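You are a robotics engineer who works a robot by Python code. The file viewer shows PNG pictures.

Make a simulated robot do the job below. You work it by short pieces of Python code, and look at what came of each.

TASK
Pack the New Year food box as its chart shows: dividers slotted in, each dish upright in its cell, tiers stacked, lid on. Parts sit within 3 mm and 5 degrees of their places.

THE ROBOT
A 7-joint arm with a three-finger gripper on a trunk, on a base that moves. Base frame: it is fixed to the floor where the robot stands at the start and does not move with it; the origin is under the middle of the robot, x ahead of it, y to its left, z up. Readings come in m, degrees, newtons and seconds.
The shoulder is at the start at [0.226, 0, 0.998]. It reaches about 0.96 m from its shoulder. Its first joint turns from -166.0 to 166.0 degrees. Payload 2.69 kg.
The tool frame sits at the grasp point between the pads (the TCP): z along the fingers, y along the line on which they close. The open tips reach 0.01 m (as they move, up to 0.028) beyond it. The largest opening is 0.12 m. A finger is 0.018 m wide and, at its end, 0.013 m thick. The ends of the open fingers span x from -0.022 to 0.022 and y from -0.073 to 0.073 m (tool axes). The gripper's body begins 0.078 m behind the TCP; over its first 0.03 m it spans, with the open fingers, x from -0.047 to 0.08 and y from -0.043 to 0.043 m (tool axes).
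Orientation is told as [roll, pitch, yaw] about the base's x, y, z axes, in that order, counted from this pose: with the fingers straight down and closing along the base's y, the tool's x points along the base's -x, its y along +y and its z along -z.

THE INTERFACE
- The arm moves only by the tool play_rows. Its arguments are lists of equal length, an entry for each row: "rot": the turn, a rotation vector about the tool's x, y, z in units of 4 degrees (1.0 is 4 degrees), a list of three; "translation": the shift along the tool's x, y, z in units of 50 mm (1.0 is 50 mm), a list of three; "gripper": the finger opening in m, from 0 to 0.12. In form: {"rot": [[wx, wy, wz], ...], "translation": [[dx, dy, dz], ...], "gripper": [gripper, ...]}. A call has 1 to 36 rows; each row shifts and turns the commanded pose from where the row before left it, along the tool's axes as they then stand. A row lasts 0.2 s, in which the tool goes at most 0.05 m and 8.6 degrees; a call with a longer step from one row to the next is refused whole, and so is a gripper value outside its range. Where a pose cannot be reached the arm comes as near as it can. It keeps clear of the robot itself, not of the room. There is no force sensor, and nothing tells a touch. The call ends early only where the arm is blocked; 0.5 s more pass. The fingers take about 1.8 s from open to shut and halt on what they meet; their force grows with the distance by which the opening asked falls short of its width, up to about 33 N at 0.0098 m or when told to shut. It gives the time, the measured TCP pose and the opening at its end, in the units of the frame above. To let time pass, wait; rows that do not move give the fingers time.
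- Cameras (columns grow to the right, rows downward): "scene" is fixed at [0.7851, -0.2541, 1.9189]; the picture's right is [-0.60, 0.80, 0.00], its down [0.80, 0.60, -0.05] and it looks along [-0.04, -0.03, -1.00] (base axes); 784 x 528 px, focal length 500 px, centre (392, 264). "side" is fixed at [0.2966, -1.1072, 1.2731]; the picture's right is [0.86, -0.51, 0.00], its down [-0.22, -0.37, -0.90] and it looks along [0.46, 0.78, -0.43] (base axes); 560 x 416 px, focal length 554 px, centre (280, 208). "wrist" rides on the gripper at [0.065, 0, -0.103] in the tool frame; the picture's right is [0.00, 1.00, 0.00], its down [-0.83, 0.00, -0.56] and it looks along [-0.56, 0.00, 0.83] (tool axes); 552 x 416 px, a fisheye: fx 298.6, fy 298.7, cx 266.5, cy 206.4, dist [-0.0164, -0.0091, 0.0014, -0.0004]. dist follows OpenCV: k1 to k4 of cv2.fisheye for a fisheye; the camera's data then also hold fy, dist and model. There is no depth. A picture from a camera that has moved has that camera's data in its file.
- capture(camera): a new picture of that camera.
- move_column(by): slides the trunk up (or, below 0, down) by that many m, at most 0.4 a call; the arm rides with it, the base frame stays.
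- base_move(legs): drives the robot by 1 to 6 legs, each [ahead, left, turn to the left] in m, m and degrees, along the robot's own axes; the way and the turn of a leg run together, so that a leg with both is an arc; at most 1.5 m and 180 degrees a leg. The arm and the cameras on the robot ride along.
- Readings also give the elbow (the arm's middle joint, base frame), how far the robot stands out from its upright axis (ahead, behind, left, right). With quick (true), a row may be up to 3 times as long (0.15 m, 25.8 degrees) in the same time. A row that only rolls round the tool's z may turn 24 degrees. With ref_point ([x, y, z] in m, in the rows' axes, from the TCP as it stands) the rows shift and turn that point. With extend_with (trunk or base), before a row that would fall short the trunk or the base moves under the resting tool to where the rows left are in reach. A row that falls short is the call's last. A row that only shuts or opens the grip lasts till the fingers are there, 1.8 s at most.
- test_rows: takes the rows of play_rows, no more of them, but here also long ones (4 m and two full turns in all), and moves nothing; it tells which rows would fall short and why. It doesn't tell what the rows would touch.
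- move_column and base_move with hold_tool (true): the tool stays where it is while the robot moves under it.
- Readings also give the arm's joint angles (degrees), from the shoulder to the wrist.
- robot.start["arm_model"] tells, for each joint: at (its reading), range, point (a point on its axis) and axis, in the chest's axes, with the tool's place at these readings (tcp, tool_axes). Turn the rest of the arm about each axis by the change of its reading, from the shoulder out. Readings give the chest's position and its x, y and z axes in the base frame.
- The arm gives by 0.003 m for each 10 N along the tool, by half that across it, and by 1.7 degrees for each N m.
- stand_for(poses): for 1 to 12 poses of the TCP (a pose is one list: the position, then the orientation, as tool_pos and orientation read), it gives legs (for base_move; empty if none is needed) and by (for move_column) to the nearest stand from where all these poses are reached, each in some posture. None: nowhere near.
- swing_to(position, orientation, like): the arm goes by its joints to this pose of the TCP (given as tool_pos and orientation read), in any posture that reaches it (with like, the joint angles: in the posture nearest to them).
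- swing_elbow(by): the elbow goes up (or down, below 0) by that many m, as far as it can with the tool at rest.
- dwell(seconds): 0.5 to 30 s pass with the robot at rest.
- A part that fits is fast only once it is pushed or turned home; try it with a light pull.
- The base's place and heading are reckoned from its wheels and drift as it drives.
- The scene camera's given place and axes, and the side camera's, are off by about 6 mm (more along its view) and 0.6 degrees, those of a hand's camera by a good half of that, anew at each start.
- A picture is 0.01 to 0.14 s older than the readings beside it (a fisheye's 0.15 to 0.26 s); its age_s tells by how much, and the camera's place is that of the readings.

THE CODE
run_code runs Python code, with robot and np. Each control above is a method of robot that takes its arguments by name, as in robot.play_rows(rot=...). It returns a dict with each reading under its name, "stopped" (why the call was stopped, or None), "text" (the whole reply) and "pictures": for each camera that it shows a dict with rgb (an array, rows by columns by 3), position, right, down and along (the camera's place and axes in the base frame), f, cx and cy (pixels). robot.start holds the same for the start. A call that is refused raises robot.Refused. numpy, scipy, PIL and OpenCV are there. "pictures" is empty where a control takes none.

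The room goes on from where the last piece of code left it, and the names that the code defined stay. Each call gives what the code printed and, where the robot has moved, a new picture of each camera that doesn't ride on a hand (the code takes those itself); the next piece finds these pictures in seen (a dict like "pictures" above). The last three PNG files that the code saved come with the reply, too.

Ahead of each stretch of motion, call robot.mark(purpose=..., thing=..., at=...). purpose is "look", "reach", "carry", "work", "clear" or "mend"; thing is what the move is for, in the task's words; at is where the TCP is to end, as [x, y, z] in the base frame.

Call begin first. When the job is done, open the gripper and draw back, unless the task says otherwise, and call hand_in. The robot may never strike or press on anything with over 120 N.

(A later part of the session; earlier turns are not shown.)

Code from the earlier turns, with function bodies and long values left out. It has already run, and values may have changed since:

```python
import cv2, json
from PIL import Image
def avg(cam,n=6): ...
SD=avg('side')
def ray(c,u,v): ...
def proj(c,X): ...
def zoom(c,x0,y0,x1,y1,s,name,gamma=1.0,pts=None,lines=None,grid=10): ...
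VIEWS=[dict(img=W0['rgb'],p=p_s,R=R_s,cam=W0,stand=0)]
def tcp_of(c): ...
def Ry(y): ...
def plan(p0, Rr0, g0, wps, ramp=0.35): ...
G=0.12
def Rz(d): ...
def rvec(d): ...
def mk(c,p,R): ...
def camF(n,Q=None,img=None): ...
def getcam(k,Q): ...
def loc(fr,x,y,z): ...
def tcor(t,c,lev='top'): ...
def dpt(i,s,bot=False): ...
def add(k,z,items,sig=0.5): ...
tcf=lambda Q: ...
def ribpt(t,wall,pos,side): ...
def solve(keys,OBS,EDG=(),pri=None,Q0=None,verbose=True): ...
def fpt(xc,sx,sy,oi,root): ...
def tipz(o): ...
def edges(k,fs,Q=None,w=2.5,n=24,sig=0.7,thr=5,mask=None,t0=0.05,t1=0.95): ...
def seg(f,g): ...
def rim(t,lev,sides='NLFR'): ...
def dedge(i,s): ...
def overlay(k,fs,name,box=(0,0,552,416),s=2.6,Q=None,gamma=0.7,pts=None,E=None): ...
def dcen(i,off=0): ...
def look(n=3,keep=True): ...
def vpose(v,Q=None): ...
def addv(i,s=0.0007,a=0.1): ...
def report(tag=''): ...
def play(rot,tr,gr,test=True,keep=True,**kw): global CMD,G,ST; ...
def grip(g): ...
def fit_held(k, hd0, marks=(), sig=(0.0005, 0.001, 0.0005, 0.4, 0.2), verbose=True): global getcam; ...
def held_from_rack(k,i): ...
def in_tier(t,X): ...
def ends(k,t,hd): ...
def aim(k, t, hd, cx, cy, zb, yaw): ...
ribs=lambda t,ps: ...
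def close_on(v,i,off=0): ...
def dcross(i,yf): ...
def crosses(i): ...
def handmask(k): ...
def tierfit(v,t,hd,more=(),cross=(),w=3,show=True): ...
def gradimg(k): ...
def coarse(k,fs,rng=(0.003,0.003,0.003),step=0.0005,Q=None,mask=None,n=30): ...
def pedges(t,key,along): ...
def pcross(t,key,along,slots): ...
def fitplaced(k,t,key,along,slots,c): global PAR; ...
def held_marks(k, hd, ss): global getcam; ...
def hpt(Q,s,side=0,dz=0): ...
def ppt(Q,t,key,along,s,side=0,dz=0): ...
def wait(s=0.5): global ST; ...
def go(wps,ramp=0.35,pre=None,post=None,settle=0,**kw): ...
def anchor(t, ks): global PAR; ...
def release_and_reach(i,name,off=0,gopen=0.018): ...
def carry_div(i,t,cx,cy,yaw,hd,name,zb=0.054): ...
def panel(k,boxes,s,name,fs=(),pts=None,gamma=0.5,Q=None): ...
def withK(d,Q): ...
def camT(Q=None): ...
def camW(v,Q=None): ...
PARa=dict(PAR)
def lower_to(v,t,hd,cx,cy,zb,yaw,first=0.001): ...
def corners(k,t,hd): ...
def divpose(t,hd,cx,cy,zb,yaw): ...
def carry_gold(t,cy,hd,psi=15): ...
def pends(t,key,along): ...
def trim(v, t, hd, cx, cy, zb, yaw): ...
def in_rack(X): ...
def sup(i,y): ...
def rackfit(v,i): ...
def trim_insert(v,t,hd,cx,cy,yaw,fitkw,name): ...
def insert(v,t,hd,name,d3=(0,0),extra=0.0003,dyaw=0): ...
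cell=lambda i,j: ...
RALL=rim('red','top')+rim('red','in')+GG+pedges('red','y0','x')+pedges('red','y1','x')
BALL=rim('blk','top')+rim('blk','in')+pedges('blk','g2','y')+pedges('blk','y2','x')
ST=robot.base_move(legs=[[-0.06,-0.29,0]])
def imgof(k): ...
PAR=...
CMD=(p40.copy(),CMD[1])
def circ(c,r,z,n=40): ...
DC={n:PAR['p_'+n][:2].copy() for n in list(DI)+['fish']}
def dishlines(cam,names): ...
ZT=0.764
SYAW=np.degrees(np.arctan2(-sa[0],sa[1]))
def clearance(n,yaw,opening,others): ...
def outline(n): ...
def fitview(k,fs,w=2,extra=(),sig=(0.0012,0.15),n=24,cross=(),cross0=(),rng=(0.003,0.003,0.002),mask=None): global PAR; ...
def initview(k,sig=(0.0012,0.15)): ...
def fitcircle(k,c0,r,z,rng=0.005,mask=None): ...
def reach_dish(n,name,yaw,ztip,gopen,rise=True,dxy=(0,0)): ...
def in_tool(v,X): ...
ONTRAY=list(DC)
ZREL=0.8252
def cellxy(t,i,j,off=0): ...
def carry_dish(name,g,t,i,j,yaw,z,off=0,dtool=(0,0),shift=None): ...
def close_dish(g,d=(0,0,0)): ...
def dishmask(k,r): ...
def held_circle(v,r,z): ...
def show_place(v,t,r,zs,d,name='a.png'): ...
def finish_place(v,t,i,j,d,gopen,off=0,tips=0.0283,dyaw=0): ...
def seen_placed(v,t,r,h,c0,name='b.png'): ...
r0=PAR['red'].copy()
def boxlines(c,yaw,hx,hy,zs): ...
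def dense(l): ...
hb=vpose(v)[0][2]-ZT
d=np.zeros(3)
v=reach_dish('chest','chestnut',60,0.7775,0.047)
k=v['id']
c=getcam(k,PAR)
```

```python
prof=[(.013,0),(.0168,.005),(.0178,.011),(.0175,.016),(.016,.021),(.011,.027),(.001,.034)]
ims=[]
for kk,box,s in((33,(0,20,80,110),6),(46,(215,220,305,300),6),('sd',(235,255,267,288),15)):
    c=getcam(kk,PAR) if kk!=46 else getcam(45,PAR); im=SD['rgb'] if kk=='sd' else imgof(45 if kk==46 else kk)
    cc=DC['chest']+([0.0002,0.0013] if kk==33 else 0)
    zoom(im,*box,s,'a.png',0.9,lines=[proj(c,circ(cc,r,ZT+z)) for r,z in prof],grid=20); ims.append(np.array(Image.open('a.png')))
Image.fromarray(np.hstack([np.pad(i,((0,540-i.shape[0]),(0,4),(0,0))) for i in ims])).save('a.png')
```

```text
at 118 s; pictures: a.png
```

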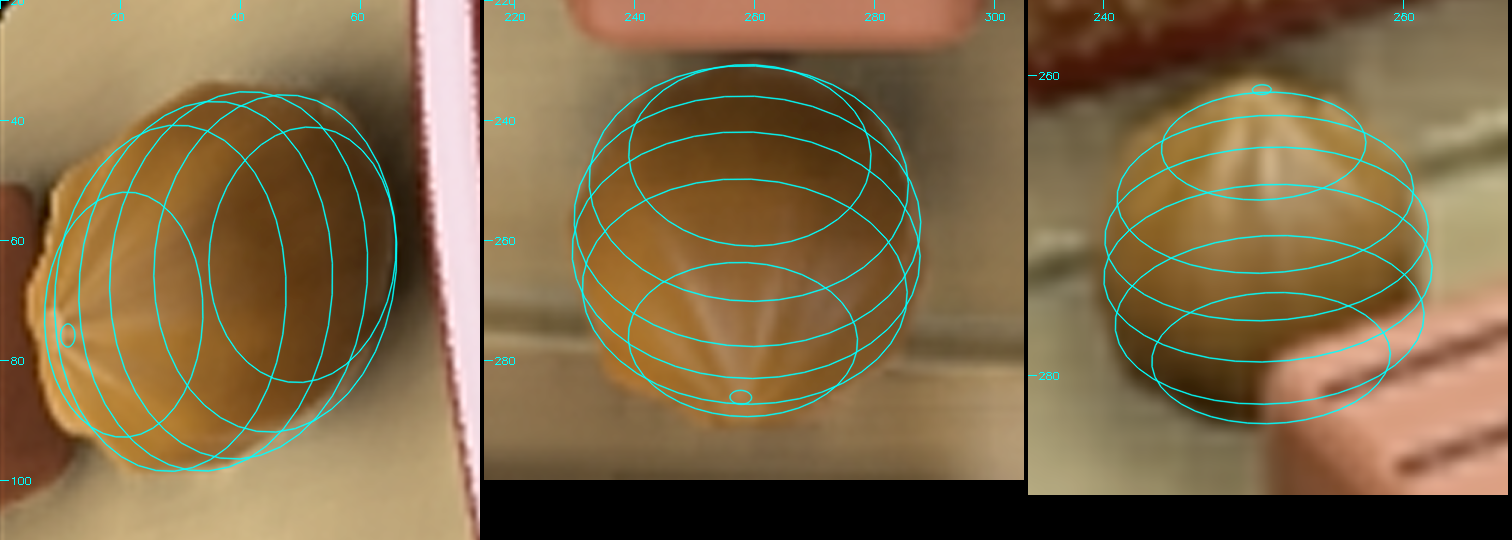

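```python
v=close_dish(0.0315,(-0.0012,0.0003,-0.0032)); initview(v['id']); hb=vpose(v)[0][2]-ZT; print(hb)
if ST['opening']>0.033:
    v=carry_dish('chestnut',G,'red',1,-1,45,ZREL+0.004,off=0.004); ONTRAY.remove('chest'); k=v['id']
    E=fitview(k,RALL,mask=dishmask(k,0.018))
    d=np.array([0,0.0002,0]); show_place(v,'red',0.0177,(hb-0.013,hb),d)
```

```text
[3 rows] t 119.1 cmd [ 0.6443 -0.4195  0.8104] [ 0. -0. 60.] cam-cmd [ 0.8  1.8 -1.7] [-0.26 -0.34 -0.29] read-cmd [ 0.8  1.3 -2.7] open 0.032 q [-45  98  86 129  82  88  36] 
0.04472074936498038
at 119 s; pictures: scene, side
```

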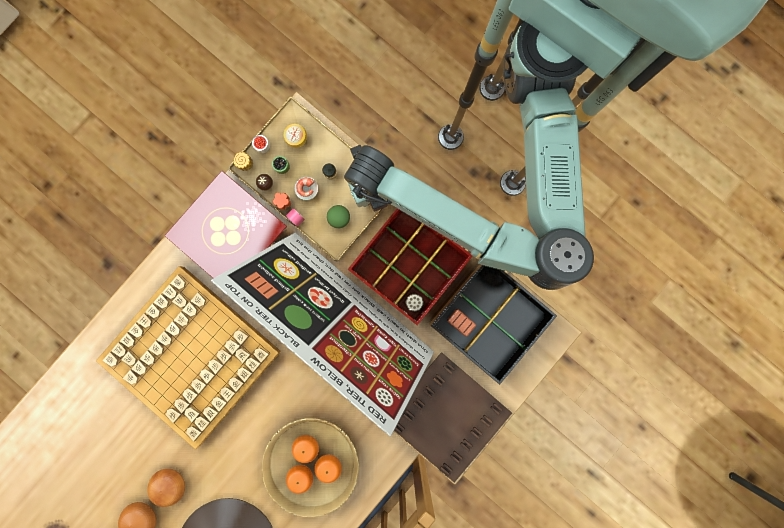

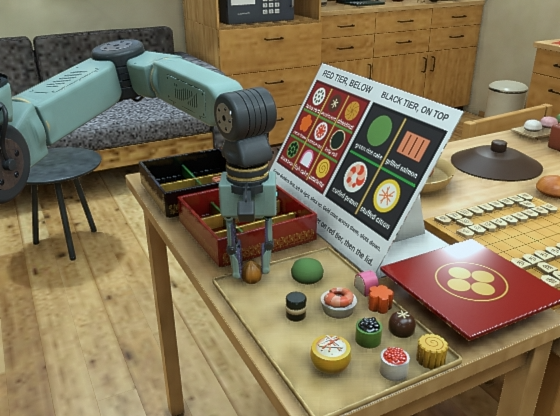

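```python
v=play([[0,0,0]]*3,[[0,0,0]]*3,[0.028]*3,test=False); k=v['id']; initview(k)
zoom(imgof(k),180,80,360,260,4,'a.png',0.9,grid=20)
sd=avg('side',4); zoom(sd,222,240,285,295,11,'b.png',0.8)
```

```text
[3 rows] t 120.1 cmd [ 0.6443 -0.4195  0.8104] [ 0. -0. 60.] cam-cmd [ 0.8  1.8 -1.9] [-0.26 -0.34 -0.29] read-cmd [ 0.8  1.4 -2.8] open 0.0293 q [-45  98  86 129  82  88  36]
at 120 s; pictures: scene, side, a.png, b.png
```

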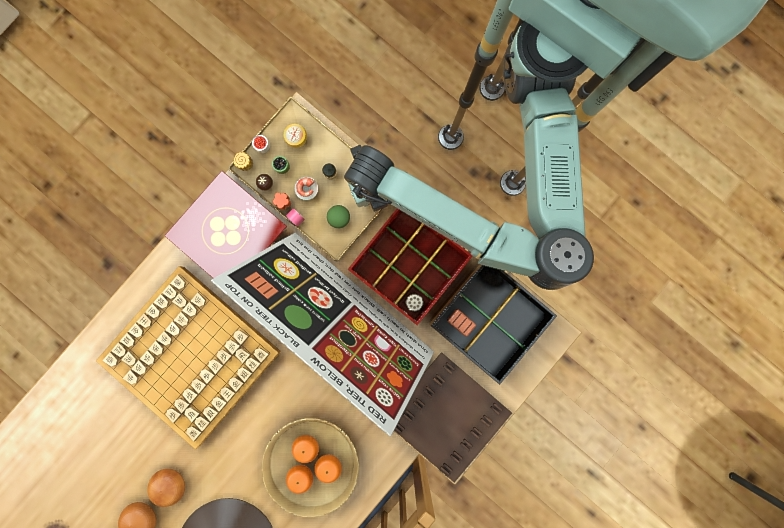

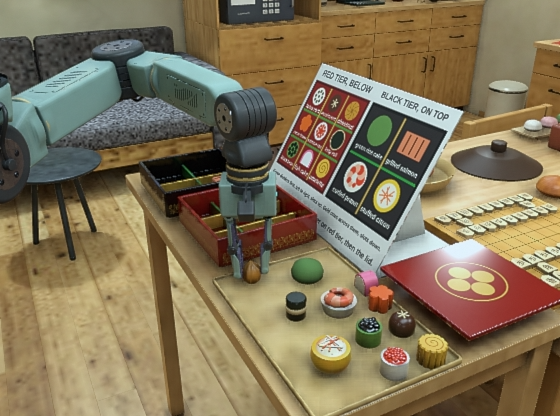

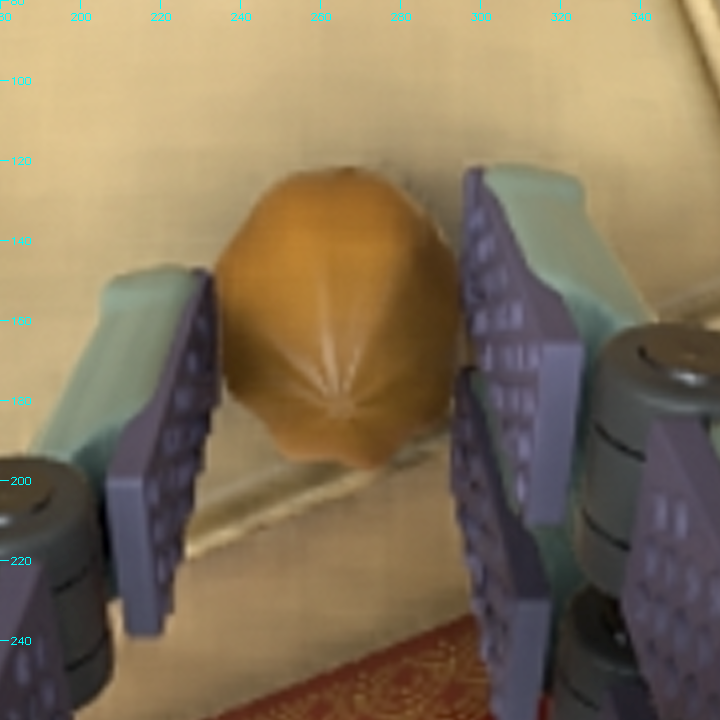

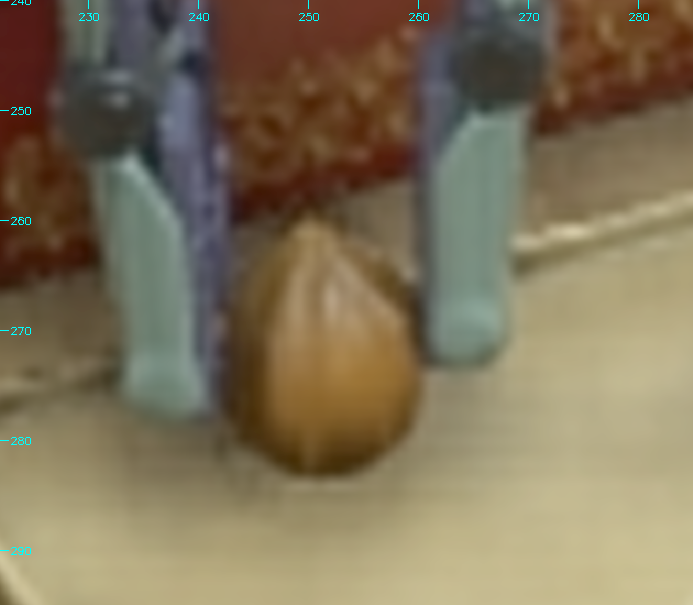

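```python
v=play([[0,0,0]]*3,[[0,0,0]]*3,[0.0311]*3,test=False); k=v['id']; initview(k)
ims=[]
for kk in(k-3,k-2,k-1,k):
    zoom(imgof(kk),210,105,320,215,3.2,'a.png',0.9,grid=20); ims.append(np.array(Image.open('a.png')))
Image.fromarray(np.hstack(ims)).save('a.png')
```

```text
[3 rows] t 121.2 cmd [ 0.6443 -0.4195  0.8104] [ 0. -0. 60.] cam-cmd [ 0.7  1.8 -1.6] [-0.26 -0.34 -0.29] read-cmd [ 0.7  1.3 -2.5] open 0.0313 q [-45  98  86 129  82  88  36]
at 121 s; pictures: scene, side, a.png
```

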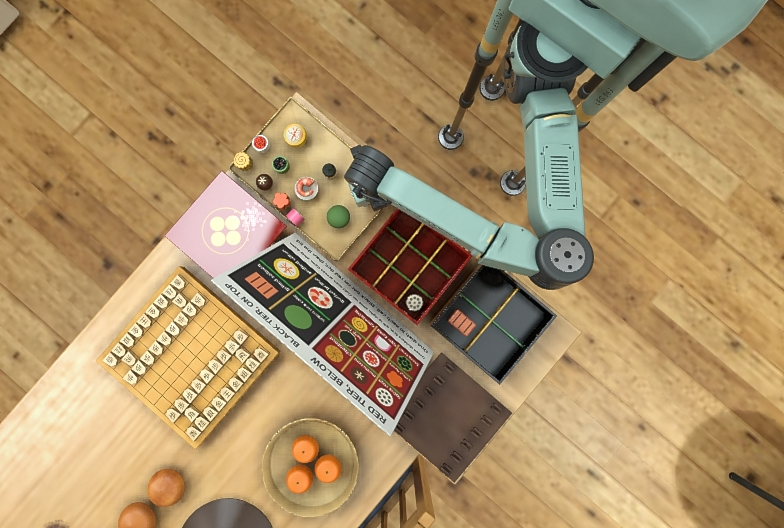

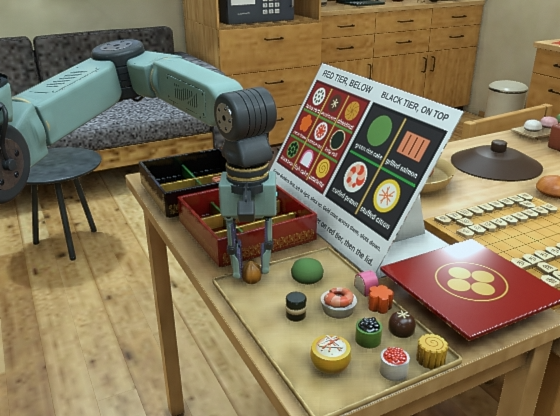

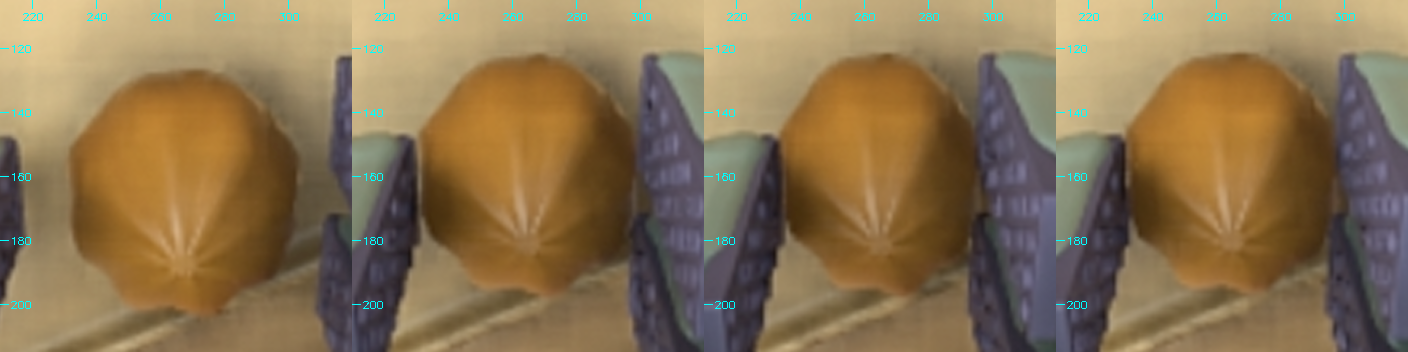

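```python
robot.mark(purpose='carry',thing='chestnut',at=[*cellxy('red',1,-1),ZREL])
k0=v['id']; v=go([dict(p=CMD[0]+[0,0,0.008],v=0.04)],settle=3); k=v['id']
ims=[]
for kk in(k0,k):
    zoom(imgof(kk),210,105,320,215,3.2,'a.png',0.9,grid=20); ims.append(np.array(Image.open('a.png')))
Image.fromarray(np.hstack(ims)).save('a.png')
def shift(k0,k,box=(240,135,290,192)):
    x0,y0,x1,y1=box; A=cv2.resize(imgof(k0)[y0:y1,x0:x1],None,fx=4,fy=4,interpolation=cv2.INTER_CUBIC); B=cv2.resize(imgof(k)[y0-12:y1+12,x0-12:x1+12],None,fx=4,fy=4,interpolation=cv2.INTER_CUBIC)
    r=cv2.matchTemplate(B,A,cv2.TM_CCOEFF_NORMED); j,i=np.unravel_index(r.argmax(),r.shape); return i/4-12,j/4-12,round(float(r.max()),2)
print(shift(k0,k))
```

```text
[6 rows] t 122.5 cmd [ 0.6443 -0.4195  0.8184] [ 0. -0. 60.] cam-cmd [0.9 0.5 0.4] [-0.16 -0.3  -0.24] read-cmd [ 1.7  2.  -1.5] open 0.0313 q [-45  98  85 128  81  88  36] 
(np.float64(0.0), np.float64(-0.25), 0.99)
at 123 s; pictures: scene, side, a.png
```

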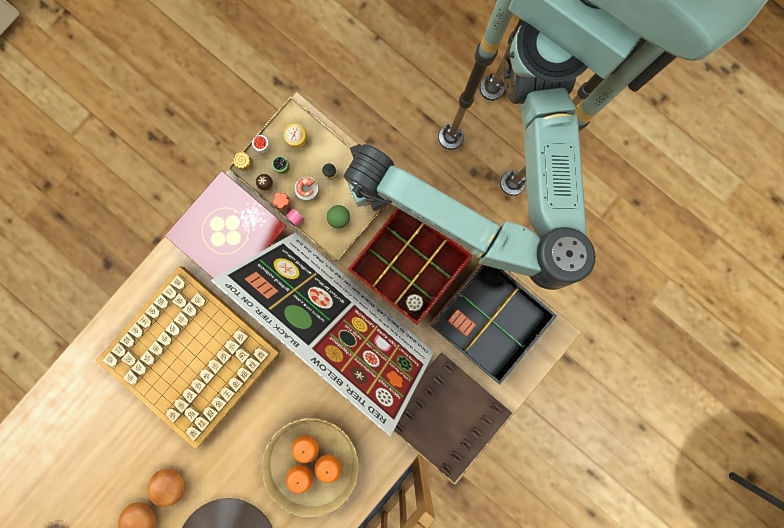

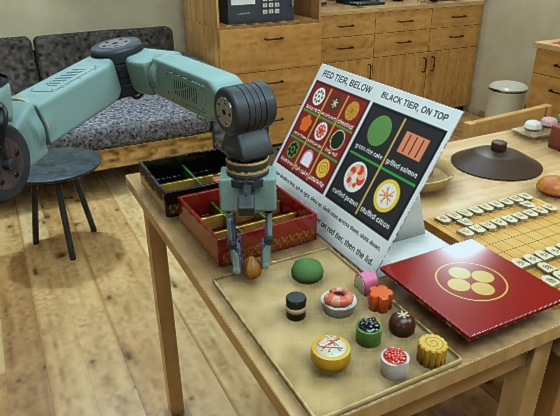

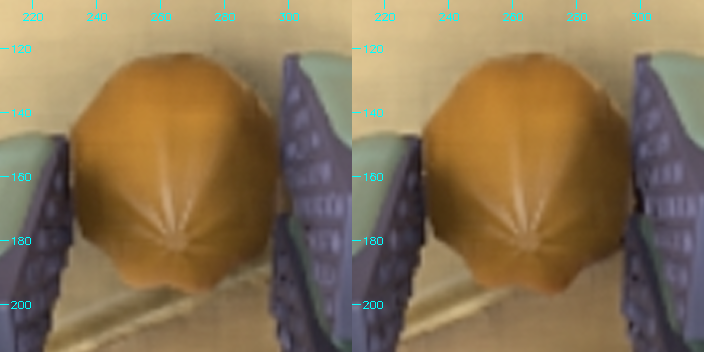

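```python
k0=k
v=carry_dish('chestnut',G,'red',1,-1,45,ZREL+0.004,off=0.003); ONTRAY.remove('chest'); k=v['id']; print(shift(k0,k))
E=fitview(k,RALL,mask=dishmask(k,0.018))
o,dd=ray(camT(),263.8,180.5); ap=o+dd*((hb-0.0341)-o[2])/dd[2]; print('apex in tool',ap*1000)
d=np.array([ap[0],-0.0002,0]); show_place(v,'red',0.0172,(hb-0.013,hb),d)
```

```text
[15 rows] t 125.6 cmd [ 0.7708 -0.3267  0.8309] [ 0.   -0.   43.36] cam-cmd [ 1.3  1.4 -0.3] [-0.11 -0.22 -0.32] read-cmd [ 1.3  0.  -2.4] open 0.0313 q [-50  94  83 108  84  95  78] 
(np.float64(4.5), np.float64(3.75), 0.72)
view 54 pose-cmd [ 0.53  0.19 -1.4 ] [-0.02  0.   -0.4 ] n 176 rms 0.43
apex in tool [ 0.63976946 -0.37611642 10.62074936]
dish in tier [ 58.7 -59.7  15.6] tips 32.3
at 126 s; pictures: scene, side, a.png
```

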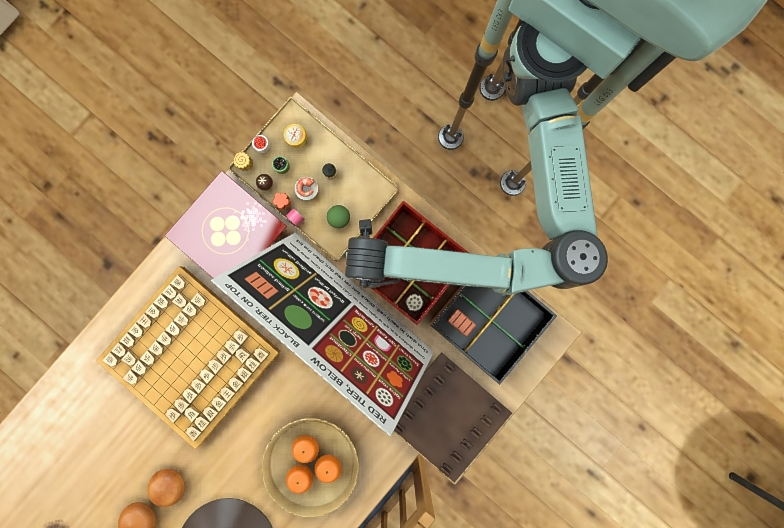

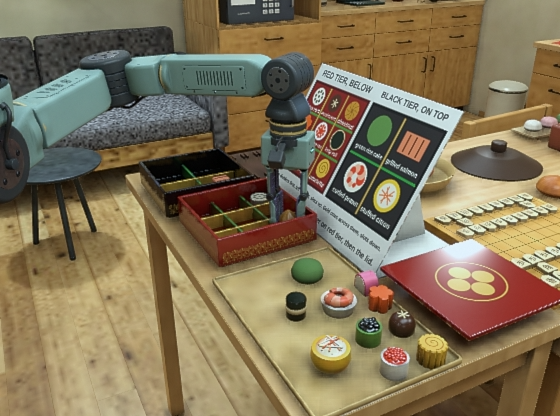

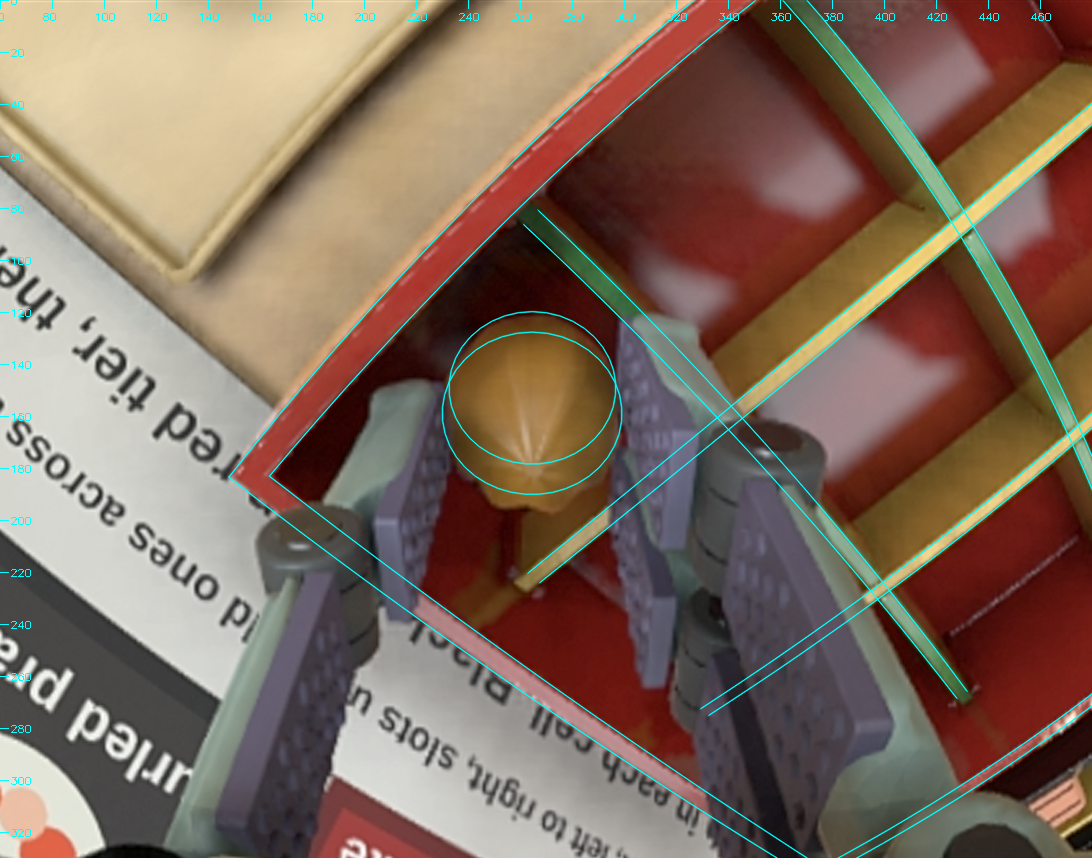

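```python
v=finish_place(v,'red',1,-1,d,0.0375,off=0.0008,tips=0.0276); k=v['id']
fitview(k,RALL,mask=dishmask(k,0.018)); c=getcam(k,PAR); cc=cellxy('red',1,-1); z=PAR['zf'][0]+0.0005
zoom(imgof(k),190,80,350,230,4,'b.png',0.7,lines=[proj(c,circ(cc,r,z+hh)) for r,hh in((.0178,.012),(.001,.034))],grid=20)
```

```text
trim [ 2.7 -1.9 -4.7]
[6 rows] t 127.1 cmd [ 0.7736 -0.3286  0.8262] [ 0.   -0.   43.36] cam-cmd [0.4 1.2 1.2] [ 0.   -0.18 -0.36] read-cmd [ 0.5  1.1 -0.3] open 0.037 q [-49  94  84 107  84  94  79] 
view 55 pose-cmd [ 0.31  0.73 -0.43] [-0.02  0.13 -0.35] n 170 rms 0.48
at 127 s; pictures: scene, side, b.png
```

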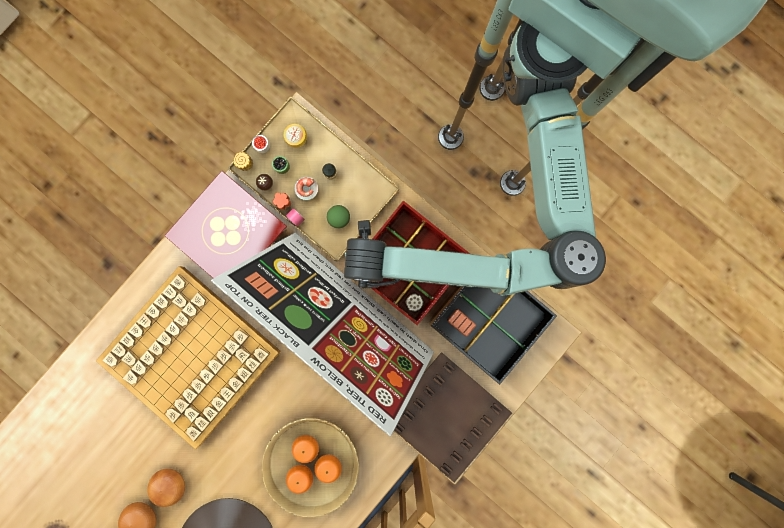

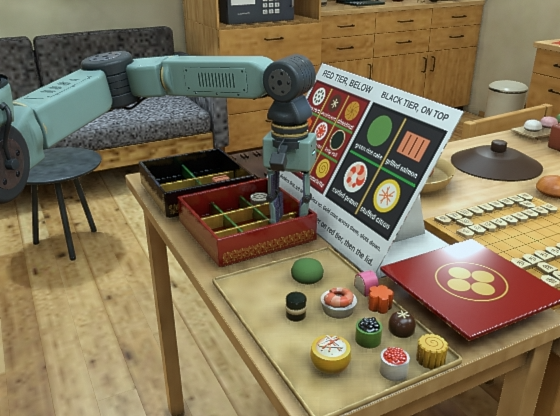

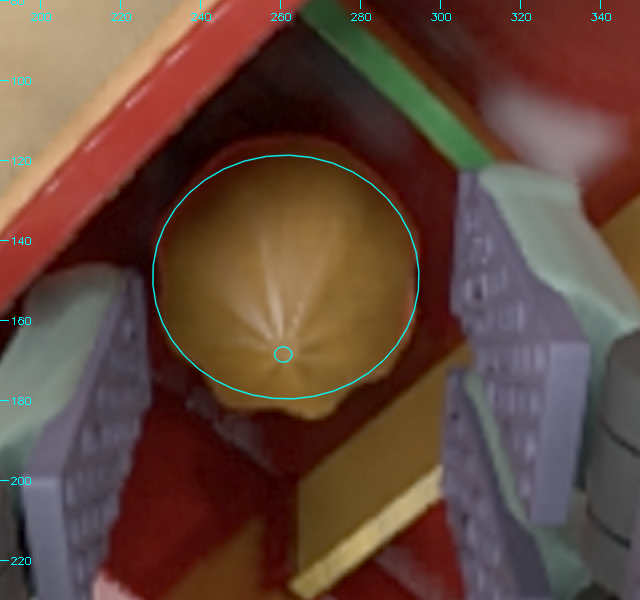

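```python
BIAS=np.array([0.0008,0.0003,-0.0013])
def pick_view(v,n,r,ztop,zs=None):
    k=v['id']; cc=fitcircle(k,DC[n],r,ztop); d=in_tool(v,np.r_[cc,ztop]); print('found',((cc-DC[n])*1000).round(1),'in tool',(d*1000).round(1))
    zoom(imgof(k),160,70,380,270,3.3,'a.png',0.9,lines=[proj(getcam(k,PAR),circ(cc,r,z)) for z in(zs or(ztop,ZT))],grid=20); return d
robot.mark(purpose='clear',thing='chestnut',at=[*CMD[0][:2],0.88])
v=reach_dish('kelp','kelp roll',85,0.7883,0.042)
d=pick_view(v,'kelp',0.015,0.7958)
```

```text
clearance 4.1
[15 rows] t 130.2 cmd [ 0.6547 -0.5406  0.8176] [ 0. -0. 85.] cam-cmd [ 1.5  1.8 -0.6] [-0.23 -0.27 -0.05] read-cmd [ 0.5  1.9 -2. ] open 0.0408 q [-24 101  89 116  80  86   3] 
found [1.8 2.4] in tool [-2.8 -0.9 20.8]
at 130 s; pictures: scene, side, a.png
```

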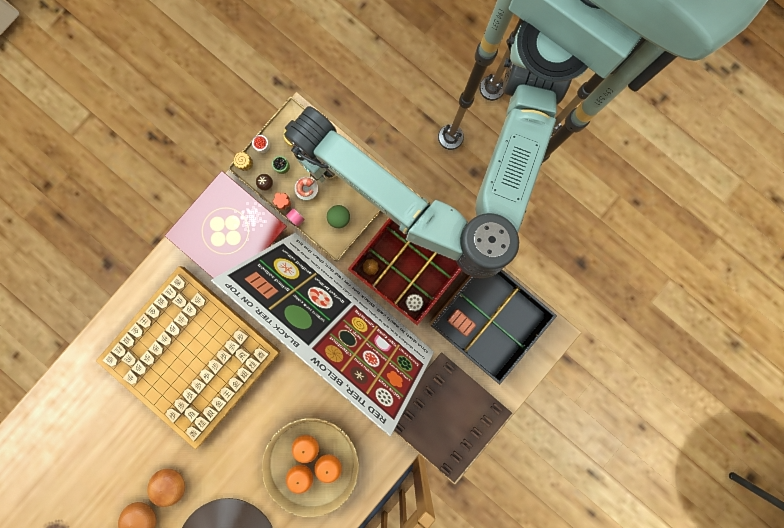

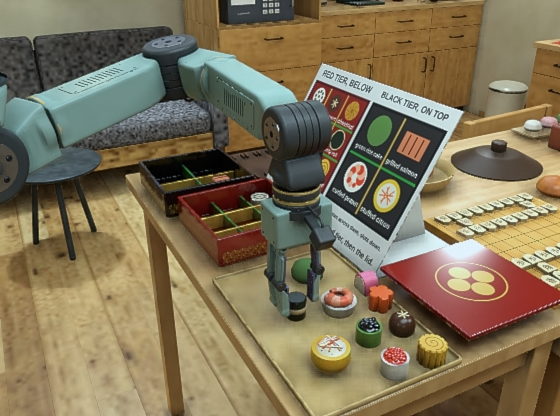

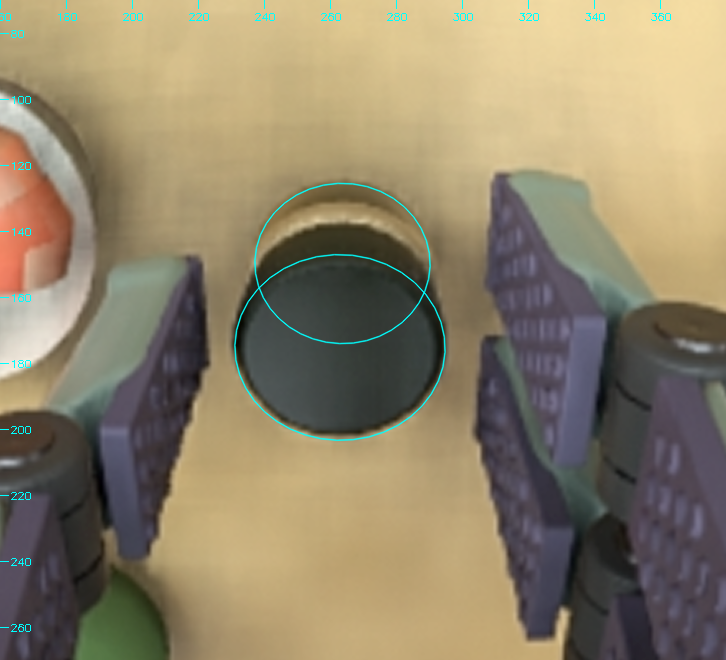

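```python
for n in DC: DC[n]=DC[n]+[0.0009,0.0017]
v=close_dish(0.0262,(d[0],d[1],0)); initview(v['id']); hb=vpose(v)[0][2]-ZT; ht=vpose(v)[0][2]-0.7958; print(hb)
assert ST['opening']>0.0266
v=carry_dish('kelp roll',G,'red',0,-1,90,ZREL+0.004); ONTRAY.remove('kelp'); k=v['id']
E=fitview(k,RALL,mask=dishmask(k,0.016)); d=held_circle(v,0.0146,ht); show_place(v,'red',0.0146,(ht,hb),d)
```

```text
[3 rows] t 131.4 cmd [ 0.6558 -0.5379  0.8176] [ 0. -0. 85.] cam-cmd [ 1.5  1.9 -0.2] [-0.3  -0.34 -0.02] read-cmd [ 1.4  1.6 -0.3] open 0.0278 q [-24 101  89 116  80  86   3] 
0.052849732749637446
[16 rows] t 134.7 cmd [ 0.7115 -0.3283  0.8305] [ 0.   -0.   88.36] cam-cmd [1.6 1.4 0.1] [-0.13 -0.05 -0.44] read-cmd [ 0.8  1.7 -0.9] open 0.0269 q [-55  97  84 119  81  92  27] 
view 58 pose-cmd [ 1.51  0.67 -1.58] [-0.07  0.36 -0.44] n 119 rms 0.45
dish in tool [ 1.1  2.  21.1]
dish in tier [ -1.6 -63.    6.9] tips 31.7
at 135 s; pictures: scene, side, a.png
```

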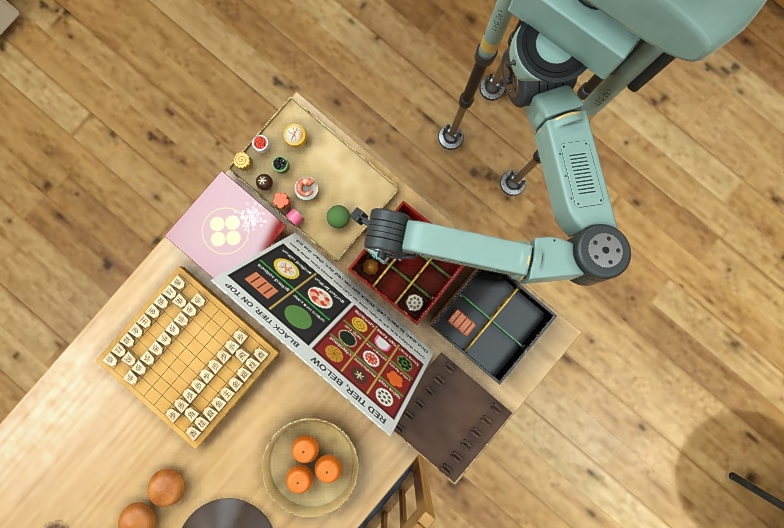

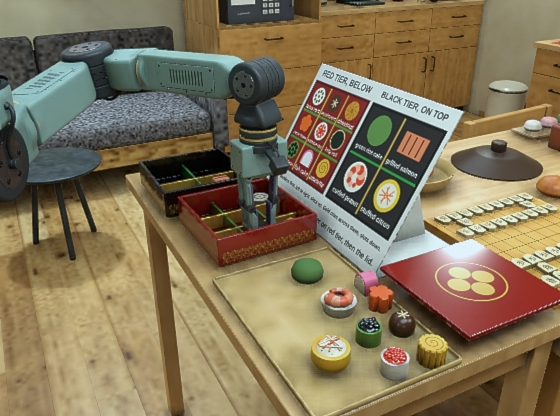

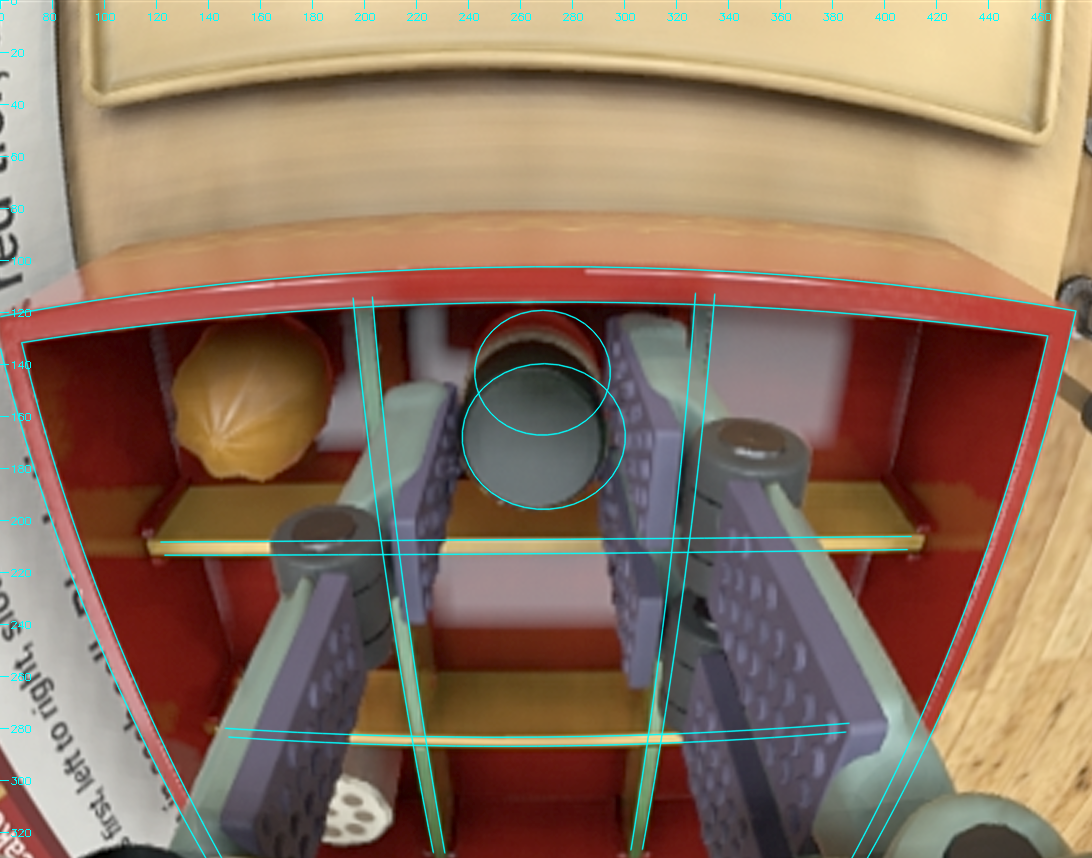

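```python
d=np.array([0.0008,0.0002,0])
v=finish_place(v,'red',0,-1,d,0.0318,tips=0.026)
seen_placed(v,'red',0.0146,0.0318,cellxy('red',0,-1))
robot.mark(purpose='clear',thing='kelp roll',at=[*CMD[0][:2],0.88])
v=reach_dish('rice','green rice cake',85,0.7715,0.066); k=v['id']; c=getcam(k,PAR)
zoom(imgof(k),160,70,380,270,3.3,'a.png',0.9,lines=[proj(c,circ(DC['rice'],r,ZT+z)) for r,z in((.026,.010),(.018,.021))],grid=20)
```

```text
trim [-0.3  0.5 -5.7]
[6 rows] t 136.2 cmd [ 0.7112 -0.3279  0.8248] [ 0.   -0.   88.36] cam-cmd [1.3 0.5 0.1] [-0.12  0.01  0.08] read-cmd [ 1.1  1.3 -0.8] open 0.0315 q [-55  97  84 120  81  92  27] 
view 59 pose-cmd [ 1.01  1.09 -0.66] [-0.1   0.19  0.02] n 129 rms 0.39
placed at [ -1.6 -62.3]
clearance 43.0
[13 rows] t 138.9 cmd [ 0.7268 -0.4598  0.8008] [ 0. -0. 85.] cam-cmd [ 1.1  1.5 -0.2] [-0.33 -0.2  -0.03] read-cmd [ 2.3  1.  -1.1] open 0.0655 q [-34  97  89 111  83  88  19]
at 139 s; pictures: scene, side, b.png, a.png
```

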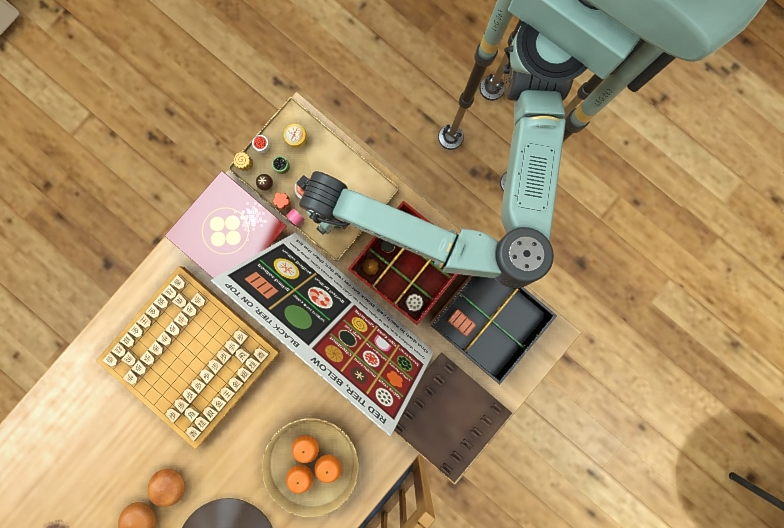

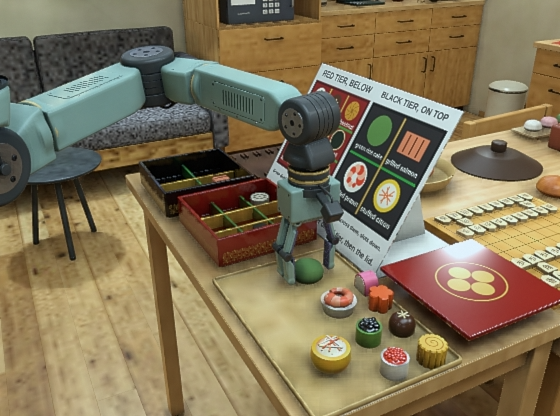

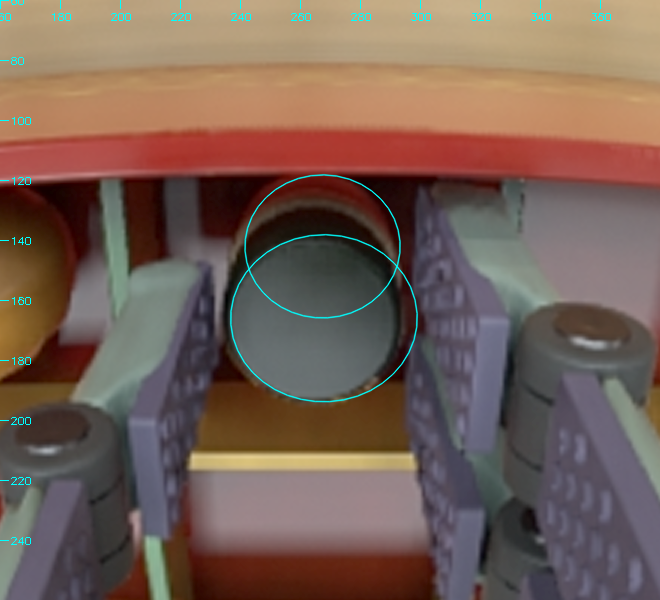

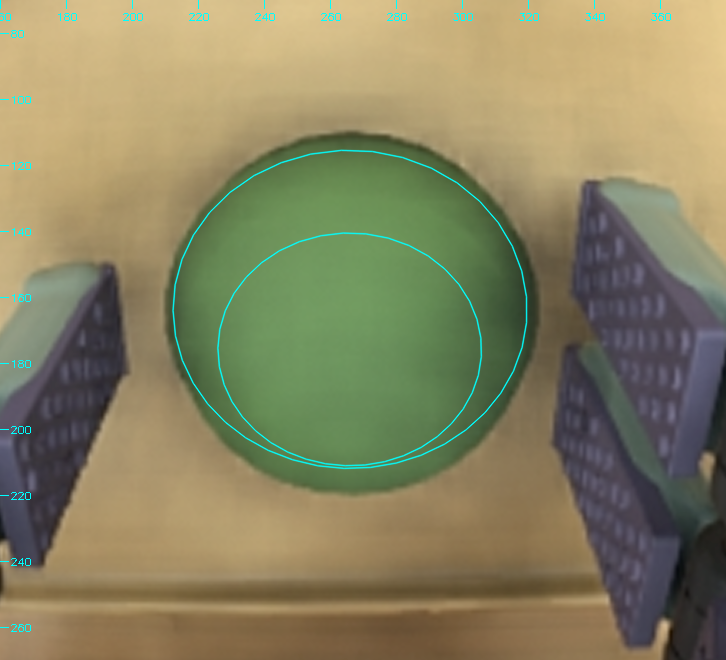

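```python
def soft_pick(g,name,at,d=(0,0,0)):
    global hb
    v=go([dict(p=CMD[0]+CMD[1]@np.array(d),v=0.02,g=G-0.004)],ramp=0.1,post=g,settle=2); initview(v['id']); hb=vpose(v)[0][2]-ZT; k0=v['id']
    robot.mark(purpose='carry',thing=name,at=at)
    v=go([dict(p=CMD[0]+[0,0,0.008],v=0.04)],settle=3); k=v['id']; ims=[]
    for kk in(k0-1,k0,k):
        zoom(imgof(kk),190,95,340,235,2.8,'a.png',0.9,grid=20); ims.append(np.array(Image.open('a.png')))
    Image.fromarray(np.hstack(ims)).save('a.png'); print('hb',hb); return v
v=soft_pick(0.0512,'green rice cake',[*cellxy('blk',1,1),0.806],(-0.0003,0.0004,0))
```

```text
[4 rows] t 140.7 cmd [ 0.7264 -0.4595  0.8008] [ 0. -0. 85.] cam-cmd [ 1.4  1.2 -0.2] [-0.33 -0.17 -0.05] read-cmd [ 2.4  0.7 -0.9] open 0.053 q [-34  97  89 111  83  88  19] 
[6 rows] t 142.0 cmd [ 0.7264 -0.4595  0.8088] [ 0. -0. 85.] cam-cmd [ 1.2  0.8 -1. ] [-0.34 -0.04 -0.  ] read-cmd [ 0.9  2.  -1.1] open 0.051 q [-34  96  88 111  84  89  18] 
hb 0.03607452358510388
at 142 s; pictures: scene, side, a.png
```

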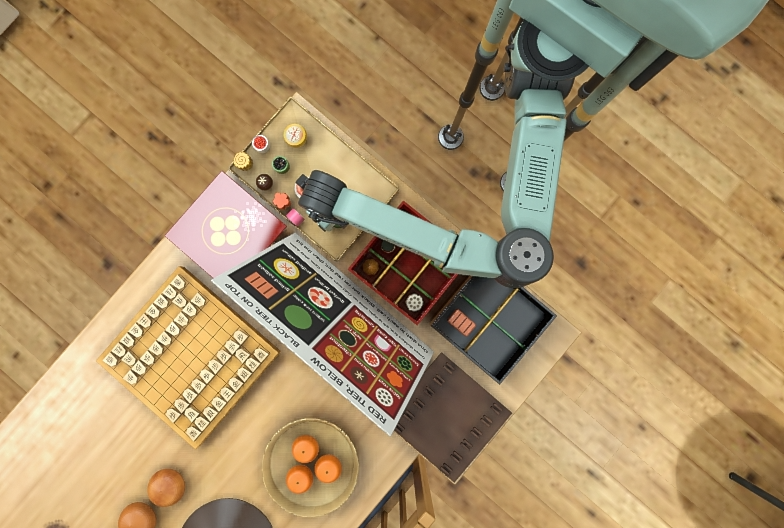

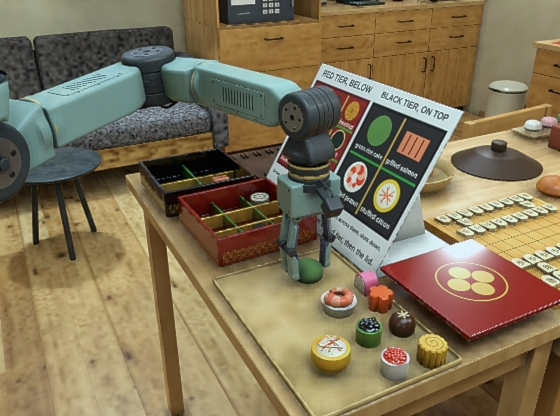

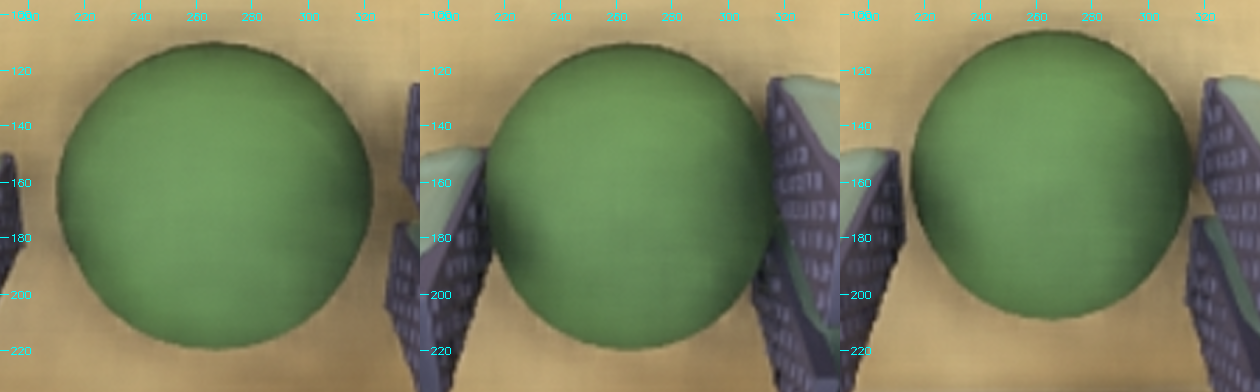

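```python
k0=v['id']; v=wait(2.0); k=v['id']; ims=[]
def gsize(k):
    im=imgof(k).astype(float); m=(im[...,1]>im[...,0]*1.08)&(im[...,1]>im[...,2]*1.25); m[:90]=0;m[240:]=0;m[:,:200]=0;m[:,335:]=0
    n,lab,st,ce=cv2.connectedComponentsWithStats(m.astype(np.uint8)); i=1+st[1:,4].argmax(); return st[i,:4].tolist(),ce[i].round(1).tolist()
for kk in(k0-2,k0-1,k0,k): print(kk,gsize(kk))
for kk in(k0,k):
    zoom(imgof(kk),190,95,340,235,3.5,'a.png',0.9,grid=20); ims.append(np.array(Image.open('a.png')))
Image.fromarray(np.hstack(ims)).save('a.png')
sd=avg('side',4); zoom(sd,275,235,345,295,10,'b.png',0.8)
```

```text
[dwell] t 144.0 cmd [ 0.7264 -0.4595  0.8088] [ 0. -0. 85.] cam-cmd [ 1.1  0.8 -0.5] [-0.36 -0.07  0.01] read-cmd [ 0.9  2.  -0.7] open 0.051 q [-34  96  88 111  84  89  18] 
60 ([211, 111, 112, 109], [266.5, 165.0])
61 ([213, 112, 106, 108], [264.9, 165.2])
62 ([216, 107, 100, 102], [265.2, 157.3])
63 ([215, 108, 101, 103], [264.7, 158.8])
at 144 s; pictures: scene, side, a.png, b.png
```

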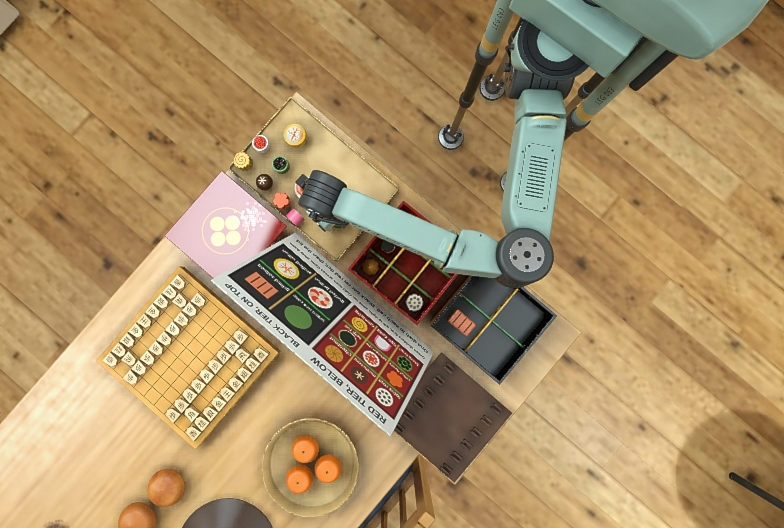

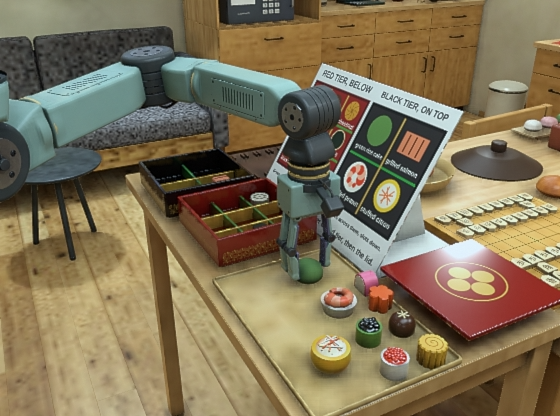

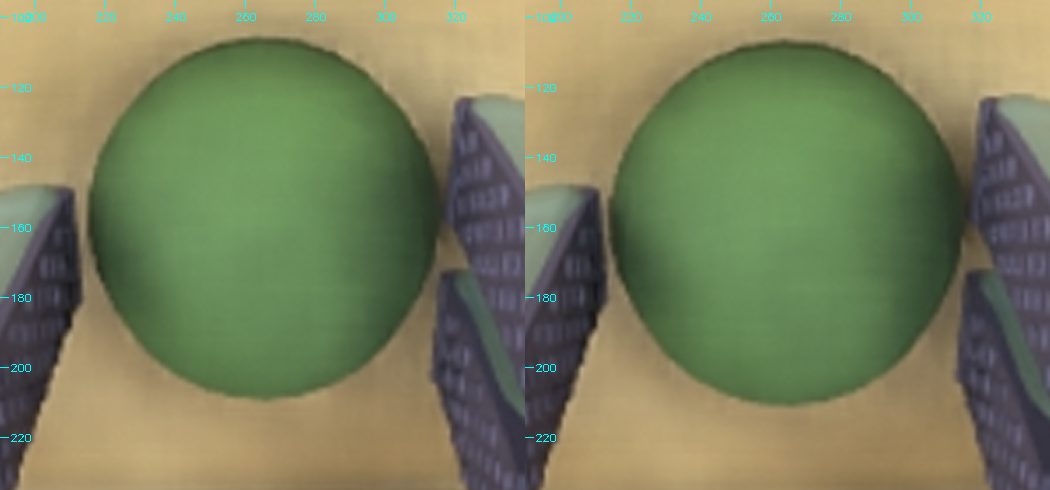

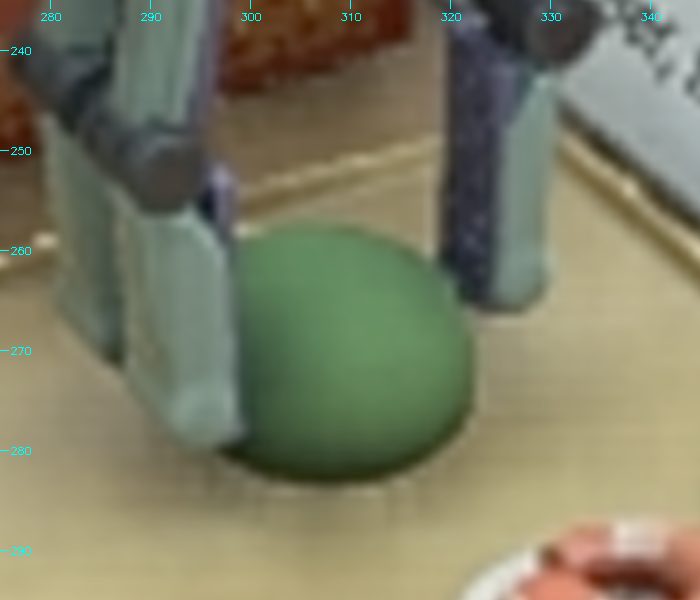

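```python
ims=[]
for kk in(60,61,62,63):
    zoom(imgof(kk),130,100,410,280,2.4,'a.png',0.8,grid=20); ims.append(np.array(Image.open('a.png')))
Image.fromarray(np.vstack([np.hstack(ims[:2]),np.hstack(ims[2:])])).save('a.png')
def hubs(k,ref=63):
    out=[]
    for (x0,y0,x1,y1) in((136,198,172,222),(362,165,398,188)):
        A=cv2.resize(imgof(ref)[y0:y1,x0:x1],None,fx=4,fy=4,interpolation=cv2.INTER_CUBIC); B=cv2.resize(imgof(k)[y0-8:y1+8,x0-45:x1+45],None,fx=4,fy=4,interpolation=cv2.INTER_CUBIC)
        r=cv2.matchTemplate(B,A,cv2.TM_CCOEFF_NORMED); j,i=np.unravel_index(r.argmax(),r.shape); out+=[float(i/4-45),float(j/4-8),round(float(r.max()),2)]
    return out
for kk in range(40,64): print(kk,VIEWS[kk]['open'],VIEWS[kk]['t'],hubs(kk))
```

```text
40 0.0495 94.6 [0.75, 0.0, 0.83, -1.75, -0.25, 0.86]
41 0.0477 97.7 [4.0, 0.0, 0.92, -5.0, -0.75, 0.82]
42 0.0361 98.5 [19.75, -0.75, 0.9, -21.5, -2.0, 0.71]
43 0.0361 103.0 [24.75, -1.5, 0.7, -20.5, -1.5, 0.51]
44 0.0393 104.5 [19.25, -1.5, 0.7, -14.25, -1.0, 0.5]
45 0.0504 108.0 [0.5, 0.0, 0.93, -1.75, -0.5, 0.89]
46 0.035 108.9 [22.25, -0.75, 0.82, -22.75, -1.75, 0.79]
47 0.035 113.2 [23.25, -0.5, 0.65, -24.0, -2.0, 0.44]
48 0.0434 114.7 [9.75, -0.5, 0.75, -44.75, -8.0, 0.45]
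49 0.0463 118.2 [5.25, -0.25, 0.85, -6.75, -1.0, 0.79]
50 0.032 119.1 [23.5, -1.0, 0.92, -29.0, -2.5, 0.58]
51 0.0293 120.1 [29.0, -0.75, 0.91, -33.75, -2.75, 0.64]
52 0.0313 121.2 [26.0, -0.75, 0.91, -31.5, -2.75, 0.62]
53 0.0313 122.5 [26.5, -0.75, 0.91, -29.75, -2.25, 0.62]
54 0.0313 125.6 [27.25, -0.75, 0.87, -28.75, -2.25, 0.41]
55 0.037 127.1 [18.5, -0.75, 0.87, -20.25, -2.0, 0.52]
56 0.0408 130.2 [13.5, -0.75, 0.91, -14.5, -1.5, 0.88]
57 0.0278 131.4 [28.75, -1.0, 0.88, -30.25, -2.0, 0.79]
58 0.0269 134.7 [34.25, -0.75, 0.81, -36.0, -2.0, 0.6]
59 0.0315 136.2 [26.75, -0.75, 0.81, -28.25, -2.0, 0.66]
60 0.0655 138.9 [-20.25, 2.5, 0.92, 21.75, 3.0, 0.94]
61 0.053 140.7 [7.0, -0.25, 0.94, -7.5, -0.75, 0.96]
62 0.051 142.0 [0.0, 0.0, 0.99, 0.0, 0.0, 1.0]
63 0.051 144.0 [0.0, 0.0, 1.0, 0.0, 0.0, 1.0]
at 144 s; pictures: a.png
```

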